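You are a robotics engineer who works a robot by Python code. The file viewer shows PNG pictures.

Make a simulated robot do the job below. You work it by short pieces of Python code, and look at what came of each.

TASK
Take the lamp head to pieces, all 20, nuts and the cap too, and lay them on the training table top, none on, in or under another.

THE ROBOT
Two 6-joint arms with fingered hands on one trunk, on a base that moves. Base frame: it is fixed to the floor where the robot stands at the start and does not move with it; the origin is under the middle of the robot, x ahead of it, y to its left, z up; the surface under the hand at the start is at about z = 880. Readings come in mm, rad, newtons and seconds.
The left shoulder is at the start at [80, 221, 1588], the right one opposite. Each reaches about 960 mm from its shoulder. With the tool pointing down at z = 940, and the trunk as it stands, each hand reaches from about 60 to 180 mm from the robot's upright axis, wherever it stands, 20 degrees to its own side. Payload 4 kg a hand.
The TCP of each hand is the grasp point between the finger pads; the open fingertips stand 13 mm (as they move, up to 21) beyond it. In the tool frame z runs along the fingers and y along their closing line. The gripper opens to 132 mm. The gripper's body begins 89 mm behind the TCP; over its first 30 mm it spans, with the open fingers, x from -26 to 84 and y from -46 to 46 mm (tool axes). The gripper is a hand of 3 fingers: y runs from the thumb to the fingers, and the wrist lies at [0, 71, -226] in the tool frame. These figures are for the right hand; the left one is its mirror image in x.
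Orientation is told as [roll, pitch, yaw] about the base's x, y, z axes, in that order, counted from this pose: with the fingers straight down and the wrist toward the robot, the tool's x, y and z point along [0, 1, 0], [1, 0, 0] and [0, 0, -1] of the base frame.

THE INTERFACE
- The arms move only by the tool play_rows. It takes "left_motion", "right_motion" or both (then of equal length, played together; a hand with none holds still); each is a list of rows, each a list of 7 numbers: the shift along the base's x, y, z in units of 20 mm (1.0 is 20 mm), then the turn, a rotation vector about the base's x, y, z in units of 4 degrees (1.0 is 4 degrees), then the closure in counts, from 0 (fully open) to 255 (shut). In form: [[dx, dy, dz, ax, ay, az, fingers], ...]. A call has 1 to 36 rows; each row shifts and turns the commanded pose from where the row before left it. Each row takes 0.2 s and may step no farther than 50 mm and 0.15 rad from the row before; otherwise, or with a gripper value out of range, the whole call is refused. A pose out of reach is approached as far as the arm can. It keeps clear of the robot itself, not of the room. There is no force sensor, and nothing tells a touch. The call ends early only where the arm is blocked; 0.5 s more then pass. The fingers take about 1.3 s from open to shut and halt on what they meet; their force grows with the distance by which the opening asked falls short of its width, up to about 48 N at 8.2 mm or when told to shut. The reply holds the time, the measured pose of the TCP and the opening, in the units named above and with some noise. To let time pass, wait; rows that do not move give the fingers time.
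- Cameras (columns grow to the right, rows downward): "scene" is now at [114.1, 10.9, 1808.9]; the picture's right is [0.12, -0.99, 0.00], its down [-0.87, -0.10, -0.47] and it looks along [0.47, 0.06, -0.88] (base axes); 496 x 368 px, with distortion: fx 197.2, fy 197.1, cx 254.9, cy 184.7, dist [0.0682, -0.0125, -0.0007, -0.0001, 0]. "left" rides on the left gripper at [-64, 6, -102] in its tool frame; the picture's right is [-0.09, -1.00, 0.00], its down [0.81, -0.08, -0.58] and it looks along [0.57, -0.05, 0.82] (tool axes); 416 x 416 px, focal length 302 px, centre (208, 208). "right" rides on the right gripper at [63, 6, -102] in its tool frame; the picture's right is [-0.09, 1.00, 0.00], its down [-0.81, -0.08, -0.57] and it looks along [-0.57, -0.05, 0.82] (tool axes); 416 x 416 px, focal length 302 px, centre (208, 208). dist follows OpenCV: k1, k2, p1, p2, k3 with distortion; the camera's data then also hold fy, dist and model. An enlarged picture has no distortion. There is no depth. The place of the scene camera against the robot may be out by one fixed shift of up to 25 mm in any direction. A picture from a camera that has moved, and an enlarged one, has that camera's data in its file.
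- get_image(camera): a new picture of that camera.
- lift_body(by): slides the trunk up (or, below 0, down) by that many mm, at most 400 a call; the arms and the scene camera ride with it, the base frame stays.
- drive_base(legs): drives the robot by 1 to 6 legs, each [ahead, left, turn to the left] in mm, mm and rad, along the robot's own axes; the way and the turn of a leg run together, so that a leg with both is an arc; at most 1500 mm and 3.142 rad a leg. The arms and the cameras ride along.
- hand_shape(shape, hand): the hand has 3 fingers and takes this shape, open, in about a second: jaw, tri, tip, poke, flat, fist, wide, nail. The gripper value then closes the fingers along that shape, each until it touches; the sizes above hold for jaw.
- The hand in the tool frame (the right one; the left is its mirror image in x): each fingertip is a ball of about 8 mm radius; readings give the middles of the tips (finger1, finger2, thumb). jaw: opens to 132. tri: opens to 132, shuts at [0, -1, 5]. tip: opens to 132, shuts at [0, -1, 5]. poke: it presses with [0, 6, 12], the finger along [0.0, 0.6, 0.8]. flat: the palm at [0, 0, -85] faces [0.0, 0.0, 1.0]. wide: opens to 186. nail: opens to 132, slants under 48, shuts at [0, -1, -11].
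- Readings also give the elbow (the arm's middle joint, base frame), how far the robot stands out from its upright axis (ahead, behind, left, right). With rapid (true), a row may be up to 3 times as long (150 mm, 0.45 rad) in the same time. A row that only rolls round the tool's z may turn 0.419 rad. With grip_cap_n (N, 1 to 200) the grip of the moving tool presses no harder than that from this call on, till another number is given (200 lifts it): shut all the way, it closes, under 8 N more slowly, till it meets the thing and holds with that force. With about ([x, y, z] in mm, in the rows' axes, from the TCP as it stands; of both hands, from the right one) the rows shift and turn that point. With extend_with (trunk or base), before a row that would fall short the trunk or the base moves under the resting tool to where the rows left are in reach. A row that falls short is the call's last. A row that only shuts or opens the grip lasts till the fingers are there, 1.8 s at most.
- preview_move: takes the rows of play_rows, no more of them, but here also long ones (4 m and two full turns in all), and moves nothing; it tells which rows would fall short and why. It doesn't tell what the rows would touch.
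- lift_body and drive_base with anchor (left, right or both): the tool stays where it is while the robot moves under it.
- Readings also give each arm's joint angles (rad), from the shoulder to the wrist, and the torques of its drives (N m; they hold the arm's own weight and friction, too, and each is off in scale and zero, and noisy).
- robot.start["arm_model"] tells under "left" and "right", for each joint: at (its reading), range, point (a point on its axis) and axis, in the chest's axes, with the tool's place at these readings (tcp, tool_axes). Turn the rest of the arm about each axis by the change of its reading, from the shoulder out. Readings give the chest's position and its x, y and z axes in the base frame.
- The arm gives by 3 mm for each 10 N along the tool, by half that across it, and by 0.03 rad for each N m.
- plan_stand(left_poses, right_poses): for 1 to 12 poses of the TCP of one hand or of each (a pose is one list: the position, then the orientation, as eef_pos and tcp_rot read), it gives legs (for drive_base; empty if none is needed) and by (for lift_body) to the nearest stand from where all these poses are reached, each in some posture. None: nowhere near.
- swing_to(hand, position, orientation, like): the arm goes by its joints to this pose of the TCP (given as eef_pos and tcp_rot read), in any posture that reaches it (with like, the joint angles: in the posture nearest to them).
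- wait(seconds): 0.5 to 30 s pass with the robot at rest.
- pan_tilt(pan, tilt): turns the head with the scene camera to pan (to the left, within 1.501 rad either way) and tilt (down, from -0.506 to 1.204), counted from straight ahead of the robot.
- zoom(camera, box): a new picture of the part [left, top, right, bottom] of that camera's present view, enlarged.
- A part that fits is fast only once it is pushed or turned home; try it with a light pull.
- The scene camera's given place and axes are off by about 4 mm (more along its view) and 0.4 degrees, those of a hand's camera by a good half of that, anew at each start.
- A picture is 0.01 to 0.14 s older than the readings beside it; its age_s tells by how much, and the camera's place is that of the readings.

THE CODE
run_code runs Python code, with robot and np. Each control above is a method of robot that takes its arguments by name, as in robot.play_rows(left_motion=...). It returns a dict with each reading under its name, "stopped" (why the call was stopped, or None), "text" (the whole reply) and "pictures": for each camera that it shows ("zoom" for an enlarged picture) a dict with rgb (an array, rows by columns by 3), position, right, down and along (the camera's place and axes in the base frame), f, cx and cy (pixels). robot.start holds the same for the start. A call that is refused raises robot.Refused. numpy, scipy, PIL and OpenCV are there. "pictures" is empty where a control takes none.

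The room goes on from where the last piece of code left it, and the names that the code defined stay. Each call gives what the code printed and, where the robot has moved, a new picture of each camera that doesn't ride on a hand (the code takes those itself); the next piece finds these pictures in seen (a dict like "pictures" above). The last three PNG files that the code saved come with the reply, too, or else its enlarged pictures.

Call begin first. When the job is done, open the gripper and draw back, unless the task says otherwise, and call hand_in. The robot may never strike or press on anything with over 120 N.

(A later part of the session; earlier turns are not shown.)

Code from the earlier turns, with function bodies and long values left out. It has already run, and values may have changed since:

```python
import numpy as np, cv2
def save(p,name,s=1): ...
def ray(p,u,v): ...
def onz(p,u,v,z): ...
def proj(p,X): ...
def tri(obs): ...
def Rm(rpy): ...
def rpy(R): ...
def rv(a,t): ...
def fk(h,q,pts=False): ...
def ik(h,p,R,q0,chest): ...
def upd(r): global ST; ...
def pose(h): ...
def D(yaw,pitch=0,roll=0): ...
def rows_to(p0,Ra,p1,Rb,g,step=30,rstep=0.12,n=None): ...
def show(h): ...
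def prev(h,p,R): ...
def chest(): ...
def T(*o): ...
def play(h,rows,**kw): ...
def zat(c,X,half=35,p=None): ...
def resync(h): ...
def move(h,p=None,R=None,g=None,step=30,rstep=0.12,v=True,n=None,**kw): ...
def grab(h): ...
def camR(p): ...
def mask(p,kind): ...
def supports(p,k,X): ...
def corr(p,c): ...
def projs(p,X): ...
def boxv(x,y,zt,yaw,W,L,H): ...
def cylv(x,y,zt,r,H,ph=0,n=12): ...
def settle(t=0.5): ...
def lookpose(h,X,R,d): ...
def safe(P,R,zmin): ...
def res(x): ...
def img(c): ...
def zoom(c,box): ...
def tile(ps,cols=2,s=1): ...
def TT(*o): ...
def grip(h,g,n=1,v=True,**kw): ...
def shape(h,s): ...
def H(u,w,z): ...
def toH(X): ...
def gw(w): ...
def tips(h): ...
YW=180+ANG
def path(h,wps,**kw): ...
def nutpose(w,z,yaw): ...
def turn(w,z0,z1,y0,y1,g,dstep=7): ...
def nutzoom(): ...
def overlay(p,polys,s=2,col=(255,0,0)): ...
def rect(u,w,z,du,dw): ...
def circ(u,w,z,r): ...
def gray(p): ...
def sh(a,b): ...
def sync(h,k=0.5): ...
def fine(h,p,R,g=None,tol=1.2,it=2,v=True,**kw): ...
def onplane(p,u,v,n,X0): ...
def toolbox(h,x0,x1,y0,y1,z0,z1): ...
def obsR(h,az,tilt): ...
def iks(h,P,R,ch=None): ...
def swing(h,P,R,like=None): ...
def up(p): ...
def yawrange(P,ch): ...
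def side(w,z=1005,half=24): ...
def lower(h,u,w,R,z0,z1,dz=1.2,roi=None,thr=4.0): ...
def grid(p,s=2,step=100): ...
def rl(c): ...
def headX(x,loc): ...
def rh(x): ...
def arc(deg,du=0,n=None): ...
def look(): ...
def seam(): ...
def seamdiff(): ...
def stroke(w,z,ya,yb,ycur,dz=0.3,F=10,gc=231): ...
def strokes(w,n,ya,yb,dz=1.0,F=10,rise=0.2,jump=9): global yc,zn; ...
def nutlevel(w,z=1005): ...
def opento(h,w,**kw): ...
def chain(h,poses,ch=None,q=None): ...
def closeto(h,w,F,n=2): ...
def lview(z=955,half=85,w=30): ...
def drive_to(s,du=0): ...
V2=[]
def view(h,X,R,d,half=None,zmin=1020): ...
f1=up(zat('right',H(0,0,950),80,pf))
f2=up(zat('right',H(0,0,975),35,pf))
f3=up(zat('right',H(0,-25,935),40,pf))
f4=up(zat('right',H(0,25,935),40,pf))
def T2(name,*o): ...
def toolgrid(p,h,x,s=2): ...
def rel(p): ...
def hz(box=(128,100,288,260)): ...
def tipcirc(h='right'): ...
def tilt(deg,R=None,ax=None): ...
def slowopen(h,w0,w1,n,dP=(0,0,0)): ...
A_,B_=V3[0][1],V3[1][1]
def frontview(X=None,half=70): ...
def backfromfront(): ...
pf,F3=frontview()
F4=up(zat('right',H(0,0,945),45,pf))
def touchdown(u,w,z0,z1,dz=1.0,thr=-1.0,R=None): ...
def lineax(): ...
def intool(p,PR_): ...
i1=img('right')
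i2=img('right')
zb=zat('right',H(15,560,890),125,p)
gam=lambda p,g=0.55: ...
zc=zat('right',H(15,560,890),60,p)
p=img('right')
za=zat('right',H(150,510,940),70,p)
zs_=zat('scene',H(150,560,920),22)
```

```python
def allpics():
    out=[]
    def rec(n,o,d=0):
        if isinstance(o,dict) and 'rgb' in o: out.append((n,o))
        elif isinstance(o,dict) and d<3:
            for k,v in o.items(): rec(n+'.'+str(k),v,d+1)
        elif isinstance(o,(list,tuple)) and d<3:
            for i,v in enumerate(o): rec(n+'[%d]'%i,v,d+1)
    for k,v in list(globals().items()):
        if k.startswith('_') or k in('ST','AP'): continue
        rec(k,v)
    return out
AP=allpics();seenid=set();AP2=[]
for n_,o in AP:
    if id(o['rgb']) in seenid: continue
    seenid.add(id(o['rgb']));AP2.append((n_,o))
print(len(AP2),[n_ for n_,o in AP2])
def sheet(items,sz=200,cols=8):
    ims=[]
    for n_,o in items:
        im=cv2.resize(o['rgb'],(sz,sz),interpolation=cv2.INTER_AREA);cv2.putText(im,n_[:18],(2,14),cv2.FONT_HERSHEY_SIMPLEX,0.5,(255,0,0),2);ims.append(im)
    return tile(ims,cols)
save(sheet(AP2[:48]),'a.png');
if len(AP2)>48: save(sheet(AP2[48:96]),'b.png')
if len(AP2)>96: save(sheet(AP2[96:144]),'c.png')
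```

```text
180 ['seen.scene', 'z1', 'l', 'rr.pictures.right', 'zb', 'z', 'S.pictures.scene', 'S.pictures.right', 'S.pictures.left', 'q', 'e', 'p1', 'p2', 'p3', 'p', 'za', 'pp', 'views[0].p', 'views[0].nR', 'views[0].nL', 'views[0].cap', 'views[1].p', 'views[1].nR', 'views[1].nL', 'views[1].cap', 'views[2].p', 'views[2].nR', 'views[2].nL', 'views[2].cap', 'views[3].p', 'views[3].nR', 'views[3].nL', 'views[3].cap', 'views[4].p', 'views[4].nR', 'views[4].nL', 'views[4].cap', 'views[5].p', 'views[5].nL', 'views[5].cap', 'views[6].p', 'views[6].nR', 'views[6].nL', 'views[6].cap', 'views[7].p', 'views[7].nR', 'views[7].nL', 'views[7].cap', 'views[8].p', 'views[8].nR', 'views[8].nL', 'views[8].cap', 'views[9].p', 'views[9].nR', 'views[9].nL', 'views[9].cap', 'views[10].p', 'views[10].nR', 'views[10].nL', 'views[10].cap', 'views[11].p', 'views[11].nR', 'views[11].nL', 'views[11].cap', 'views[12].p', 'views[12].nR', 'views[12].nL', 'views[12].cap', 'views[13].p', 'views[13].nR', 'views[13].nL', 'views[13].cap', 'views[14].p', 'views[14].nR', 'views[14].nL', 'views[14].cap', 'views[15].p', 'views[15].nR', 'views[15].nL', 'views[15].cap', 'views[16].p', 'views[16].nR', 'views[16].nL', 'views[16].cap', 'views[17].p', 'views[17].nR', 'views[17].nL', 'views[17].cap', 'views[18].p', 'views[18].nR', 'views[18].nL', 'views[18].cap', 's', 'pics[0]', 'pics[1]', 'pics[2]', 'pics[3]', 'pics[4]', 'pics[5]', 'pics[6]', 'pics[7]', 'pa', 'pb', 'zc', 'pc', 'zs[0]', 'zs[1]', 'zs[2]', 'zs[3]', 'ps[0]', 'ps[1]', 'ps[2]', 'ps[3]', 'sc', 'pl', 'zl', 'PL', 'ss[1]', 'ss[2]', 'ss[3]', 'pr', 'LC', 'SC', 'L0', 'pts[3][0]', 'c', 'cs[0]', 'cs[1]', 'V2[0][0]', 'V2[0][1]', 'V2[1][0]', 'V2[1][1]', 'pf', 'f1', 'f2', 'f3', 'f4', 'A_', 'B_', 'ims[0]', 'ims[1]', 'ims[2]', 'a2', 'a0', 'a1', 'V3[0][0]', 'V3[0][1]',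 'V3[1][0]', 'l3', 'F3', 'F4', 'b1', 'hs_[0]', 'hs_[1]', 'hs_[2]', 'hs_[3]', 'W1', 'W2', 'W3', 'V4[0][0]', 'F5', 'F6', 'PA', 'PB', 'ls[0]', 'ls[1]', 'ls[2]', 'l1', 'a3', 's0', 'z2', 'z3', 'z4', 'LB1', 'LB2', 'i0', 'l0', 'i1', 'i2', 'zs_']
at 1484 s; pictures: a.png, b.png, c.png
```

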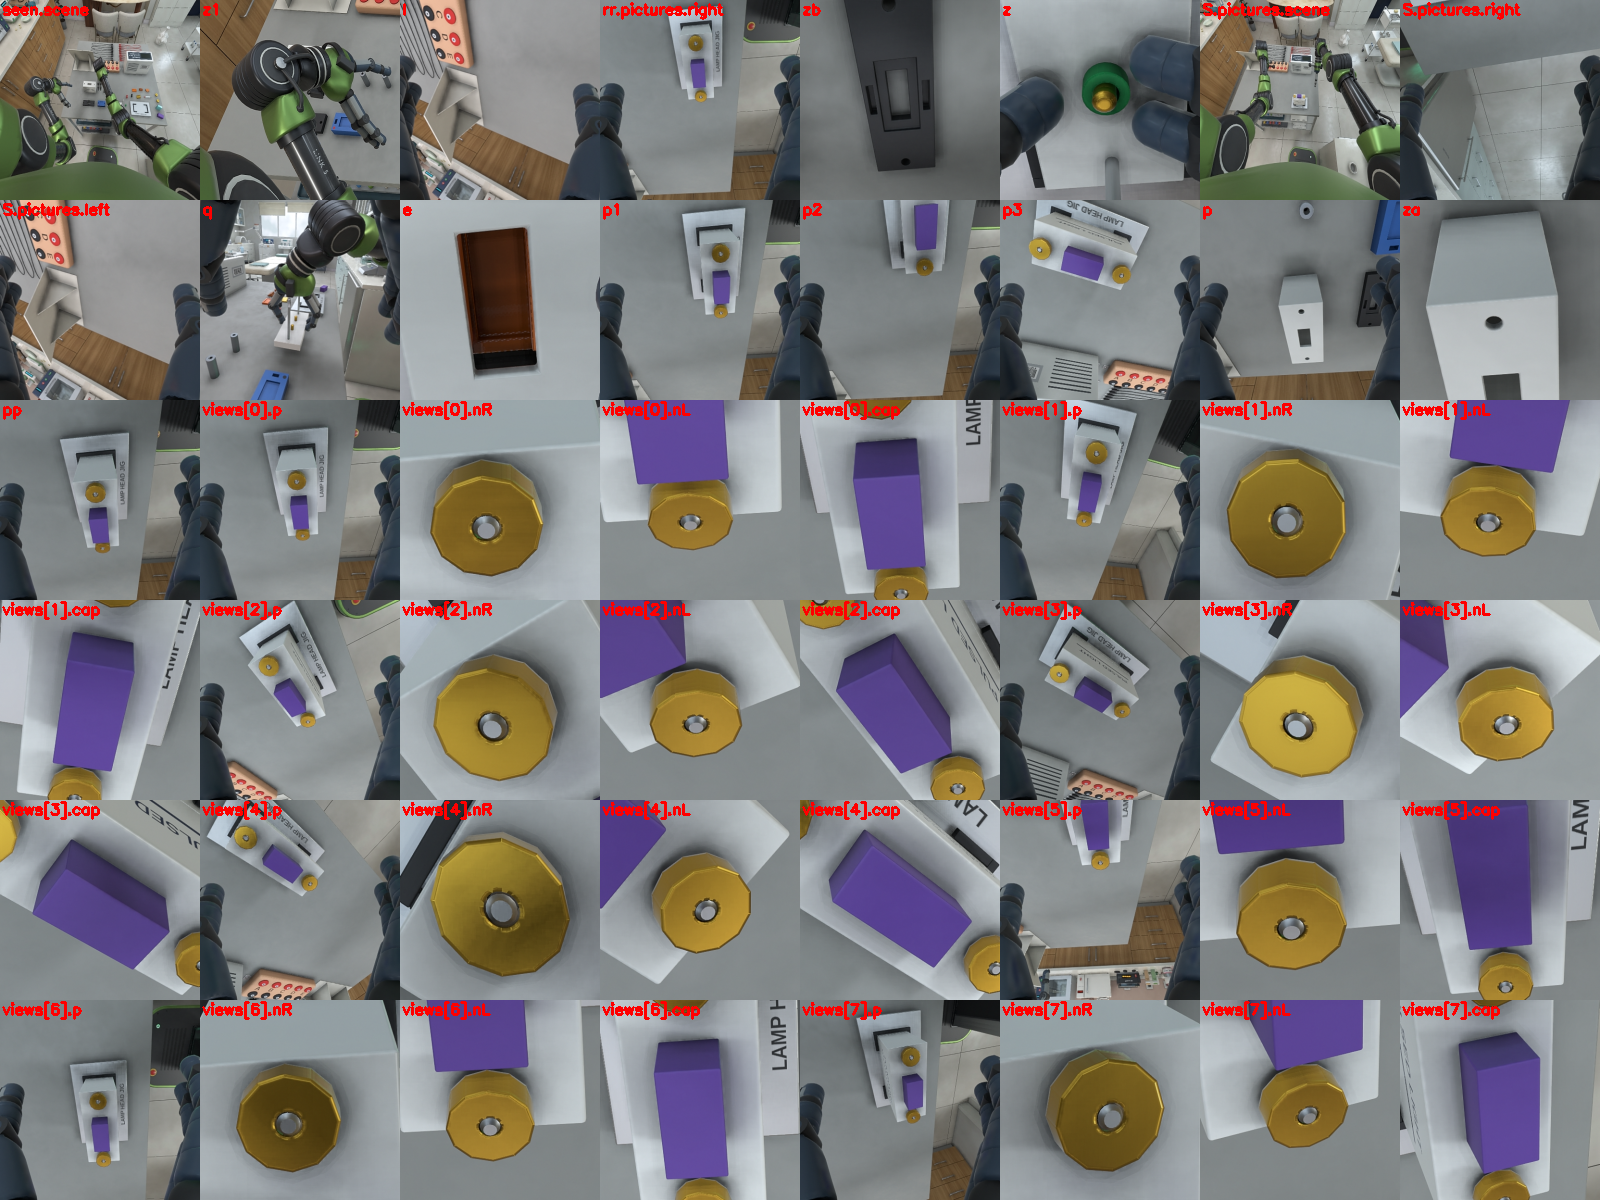

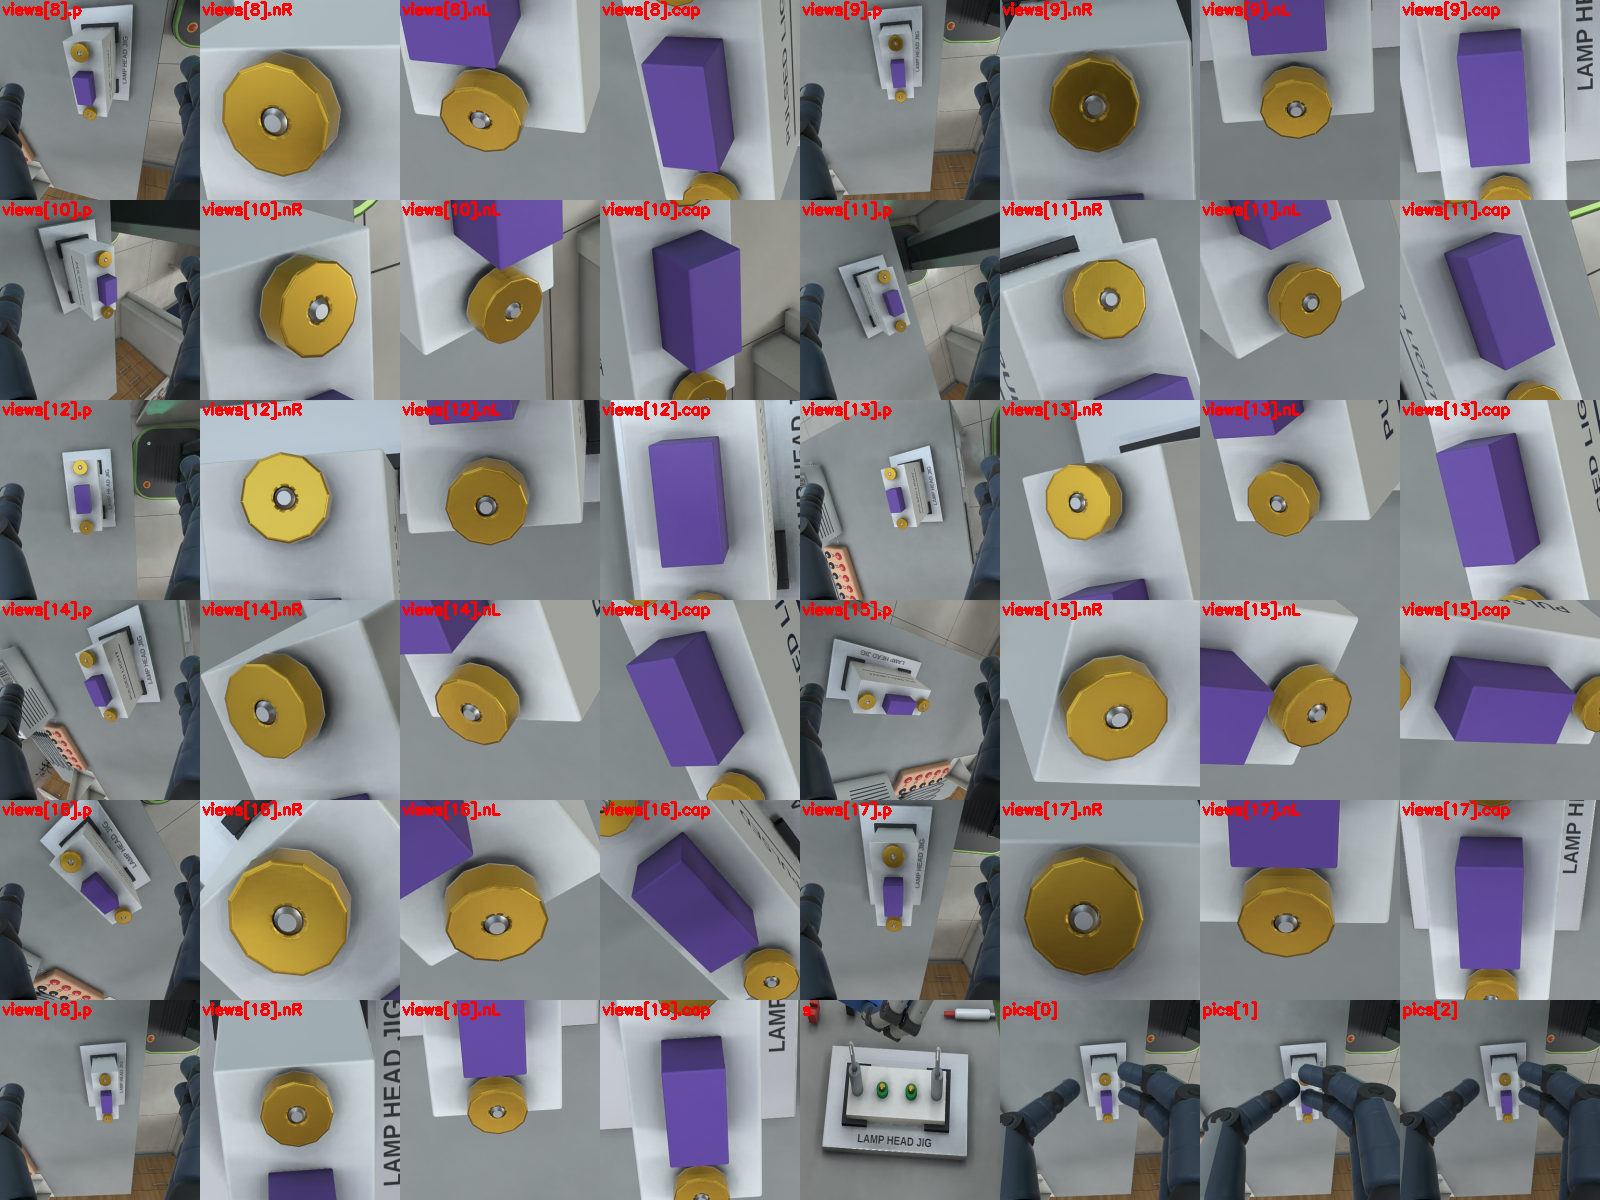

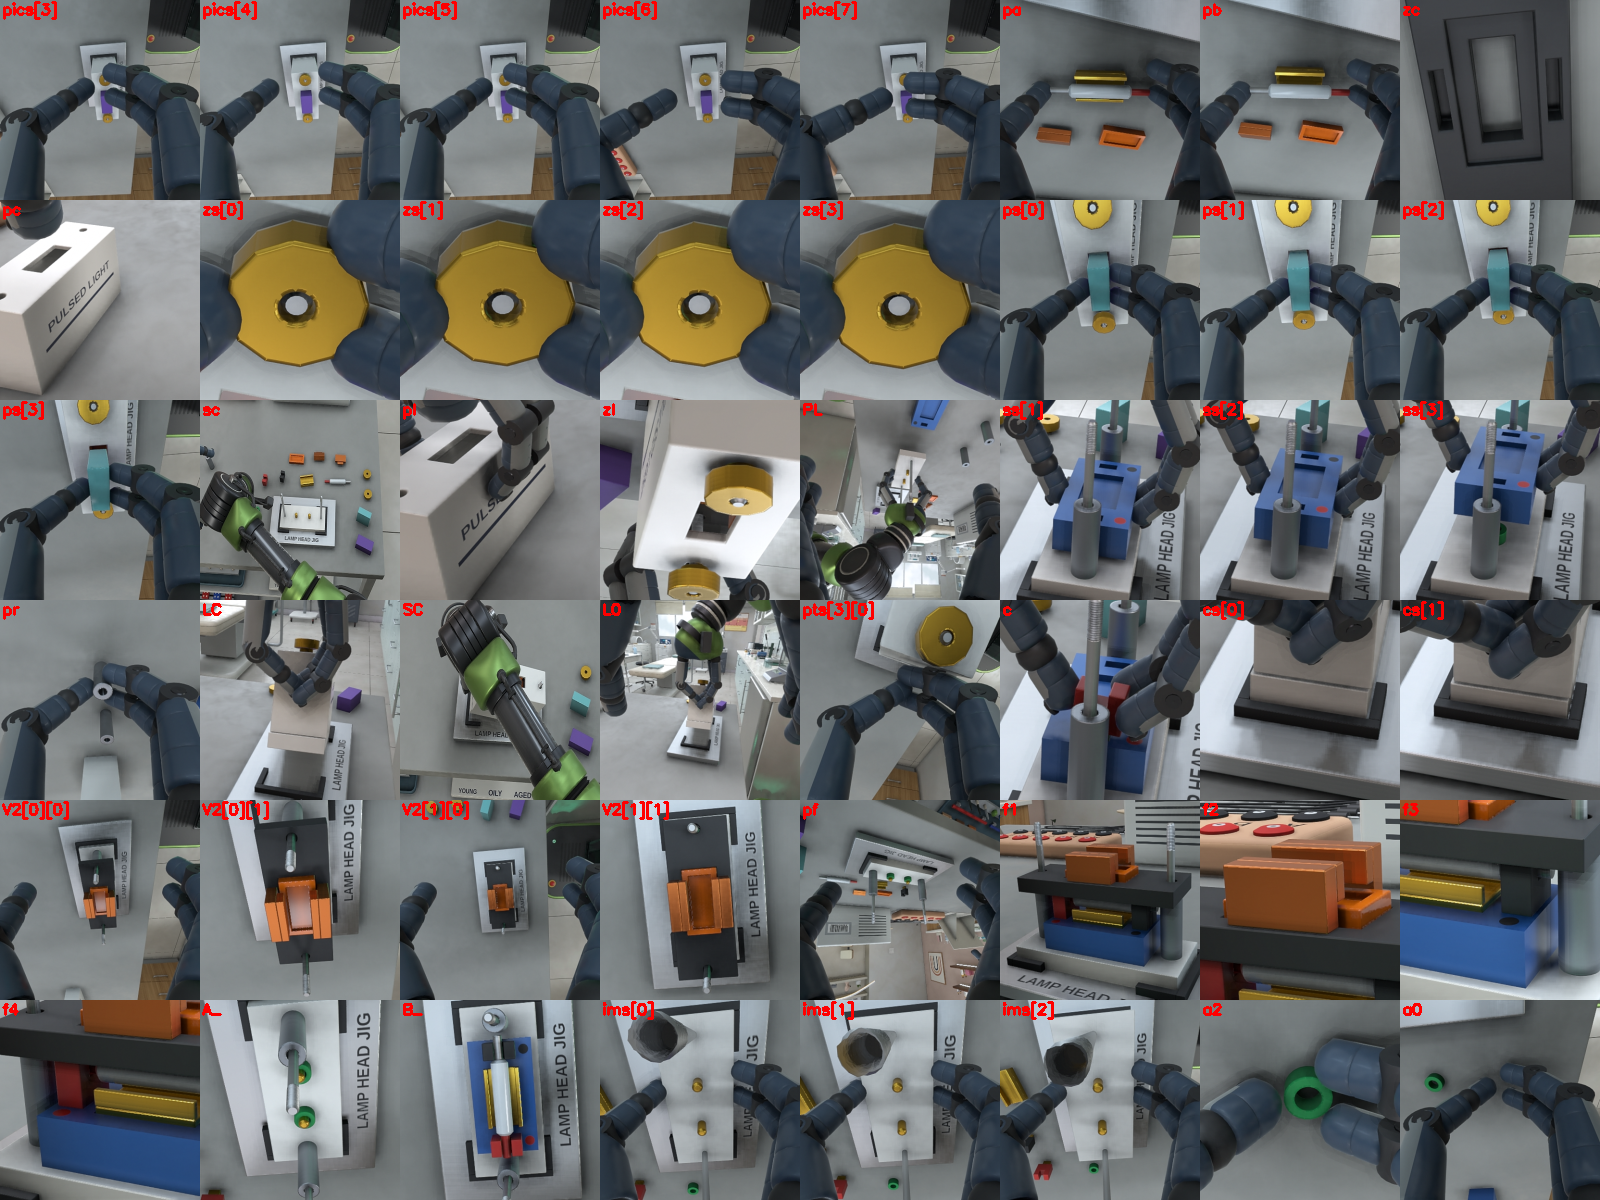

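```python
save(tile([grid(f1),grid(f2),grid(f3),grid(f4)]),'a.png')
save(tile([grid(V2[1][1]),grid(B_),grid(F3),grid(F4)]),'b.png')
save(sheet(AP2[144:]),'c.png')
```

```text
at 1484 s; pictures: a.png, b.png, c.png
```

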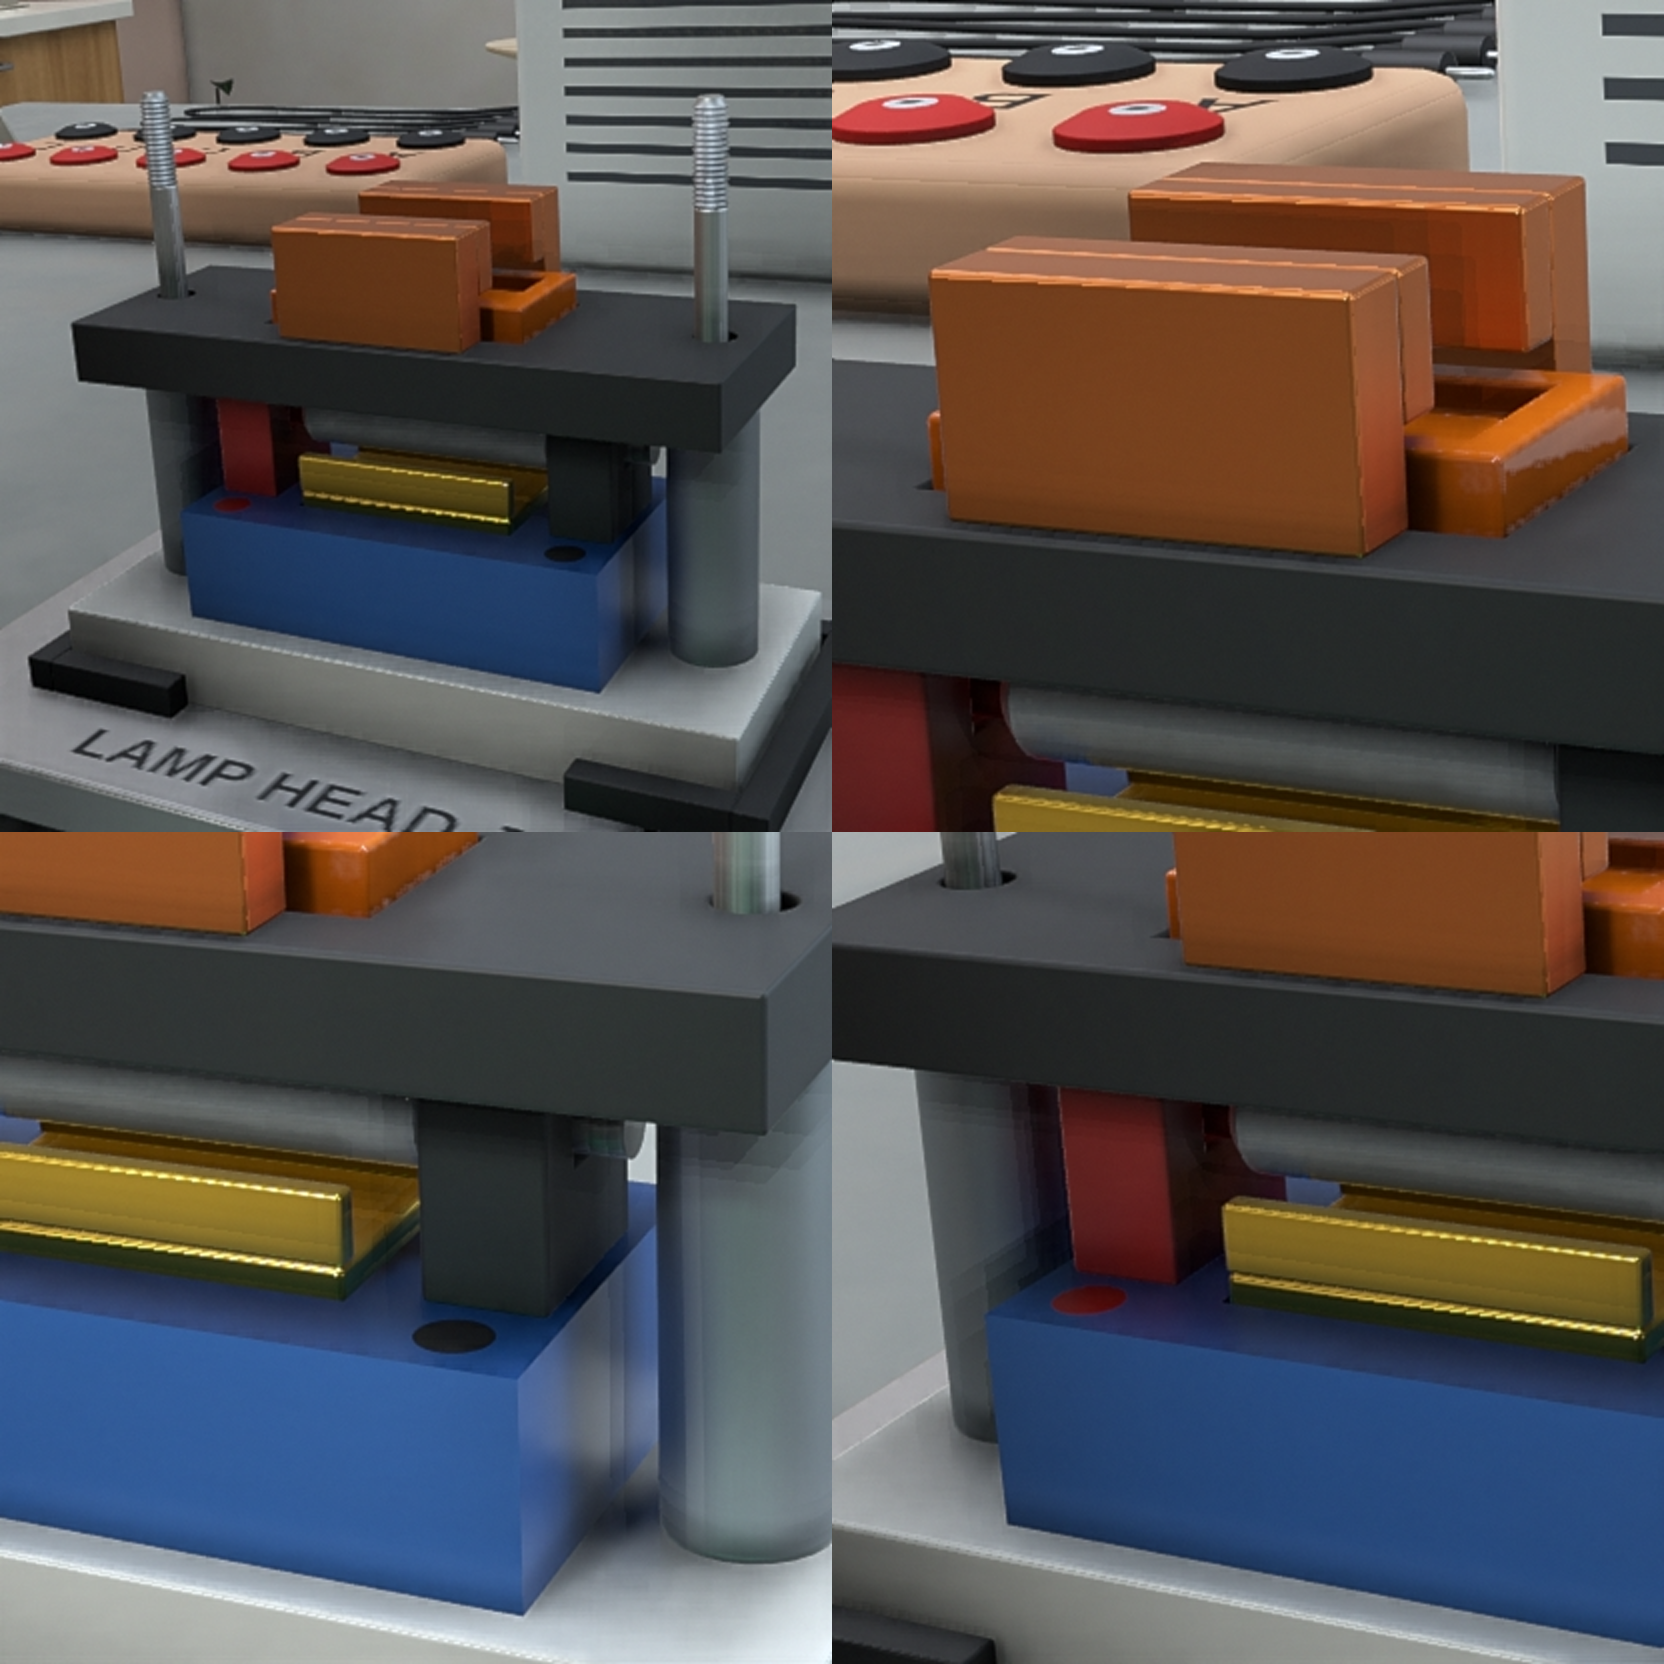

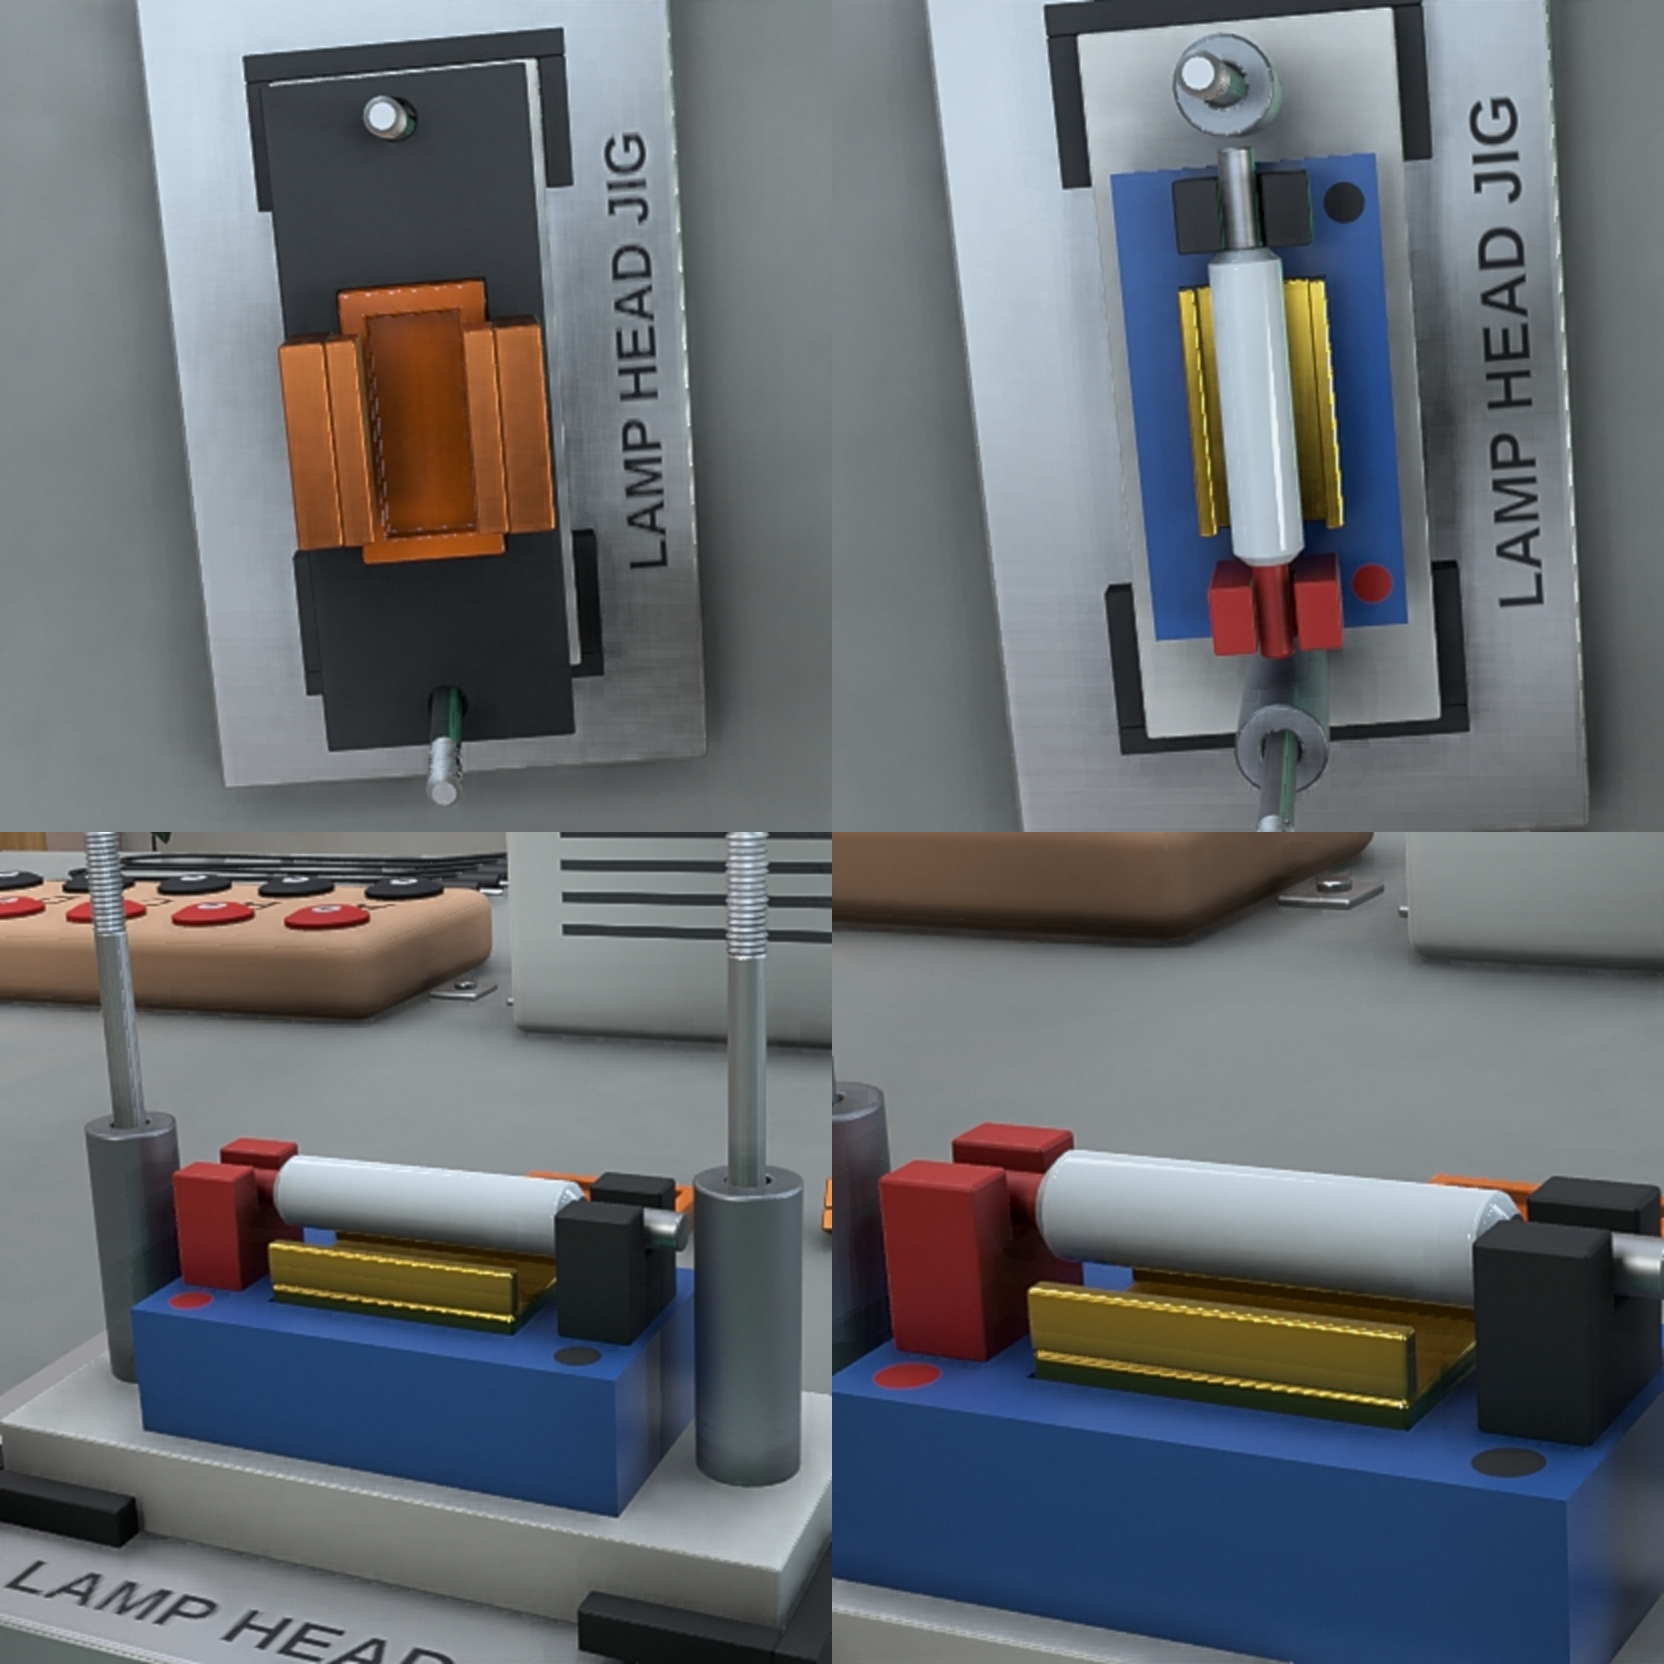

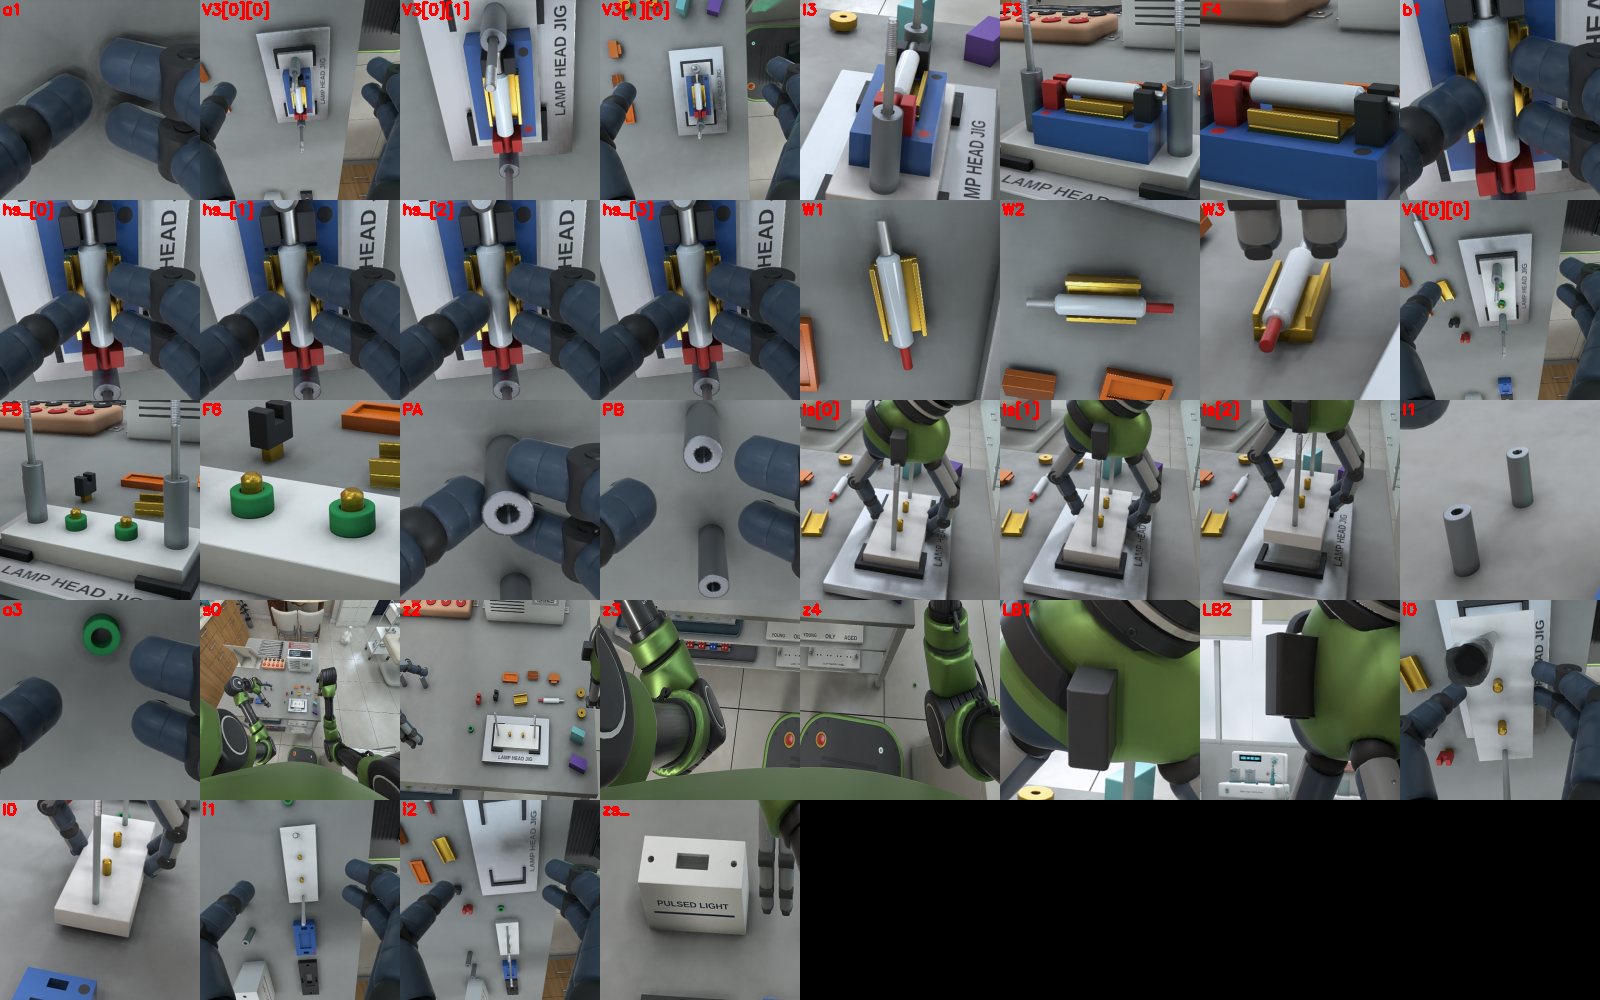

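```python
move('right',H(100,450,1040),D(YW),step=25,v=False)
move('right',H(15,470,1000),D(YW),step=25,v=False)
fine('right',H(15,490,935),D(YW),step=20)
p=img('right')
za=zat('right',H(15,560,890),36,p)
fine('right',H(15,620,935),D(YW),step=20)
p=img('right')
zb=zat('right',H(15,560,890),70,p)
zc=zat('right',H(15+8,560+20,890),35,p)
zd=zat('right',H(15-8,560-20,890),35,p)
g2=lambda p,g=0.55:cv2.resize(gam(p,g),None,fx=2,fy=2,interpolation=cv2.INTER_CUBIC)
save(tile([g2(za),g2(zb),g2(zc),g2(zd)]),'a.png')
```

```text
right fine H [ 13.31 491.01 935.1 ] err [-1.75  0.9   0.1 ] [ 0.24 -0.1  -0.02] q [-0.81  0.3   0.    1.5  -0.47 -1.28 -2.37]
right fine H [ 14.58 620.32 934.6 ] err [-0.44  0.29 -0.4 ] [ 0.06  0.   -0.02] q [-0.98  0.59  0.    1.04 -0.57 -1.22 -2.14]
at 1493 s; pictures: scene, a.png
```

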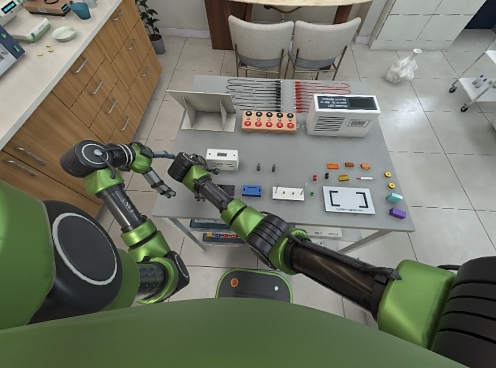

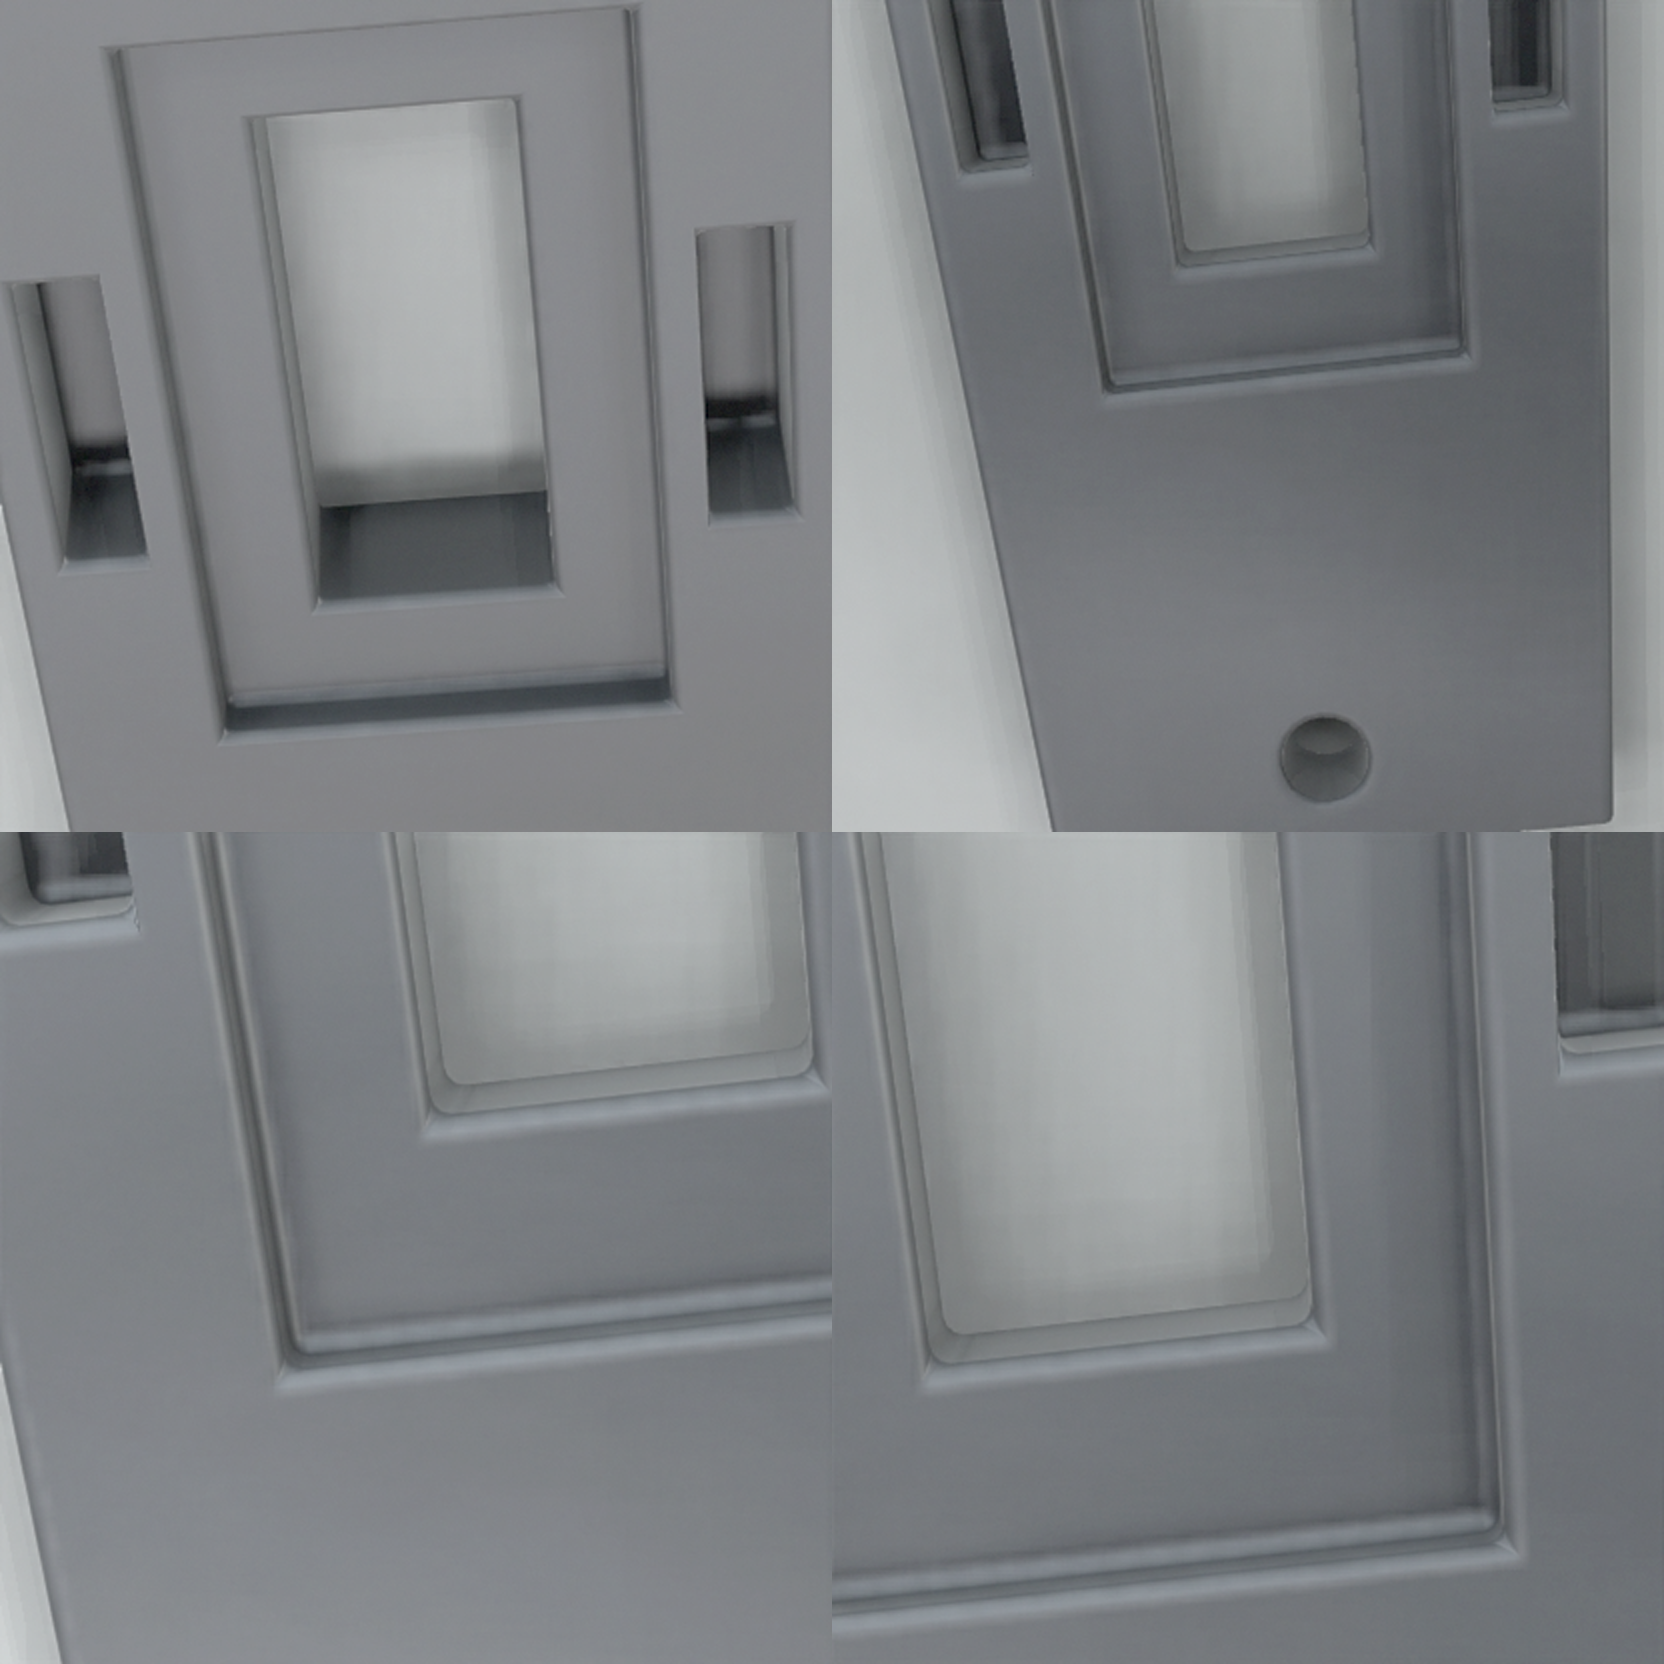

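```python
move('right',H(15,560,1050),D(YW),step=25,v=False)
fine('right',H(150,590,1030),D(YW),step=25)
p=img('right')
za=zat('right',H(150,560,968),50,p)
move('right',H(100,500,1060),D(YW),step=25,v=False)
fine('right',H(35,290,1040),D(YW),step=30)
p=img('right')
zb=zat('right',H(10,254,898),50,p)
zc=zat('right',H(10,308,898),30,p)
move('right',H(10,250,1040),D(YW),step=25,v=False)
fine('right',H(10,254,960),D(YW),step=20)
p=img('right')
zd=zat('right',H(10,254,900),60,p)
save(tile([g2(za,0.5),grid(zb),grid(zc),grid(zd)]),'a.png')
move('right',H(10,254,1050),D(YW),step=20,v=False)
```

```text
right fine H [ 150.72  589.53 1029.7 ] err [ 0.75 -0.42 -0.3 ] [0.05 0.06 0.03] q [-0.78  0.87  0.    0.82 -0.48 -1.17 -2.35]
right fine H [  35.65  290.77 1039.9 ] err [ 0.6   0.81 -0.1 ] [0.11 0.12 0.03] q [-0.41  0.16  0.    2.01 -0.22 -1.51 -2.86]
right fine H [  8.82 253.88 959.9 ] err [-1.17 -0.2  -0.1 ] [-0.28 -0.13 -0.08] q [-0.34 -0.01  0.    1.97 -0.19 -1.28 -2.88]
at 1509 s; pictures: scene, a.png
```

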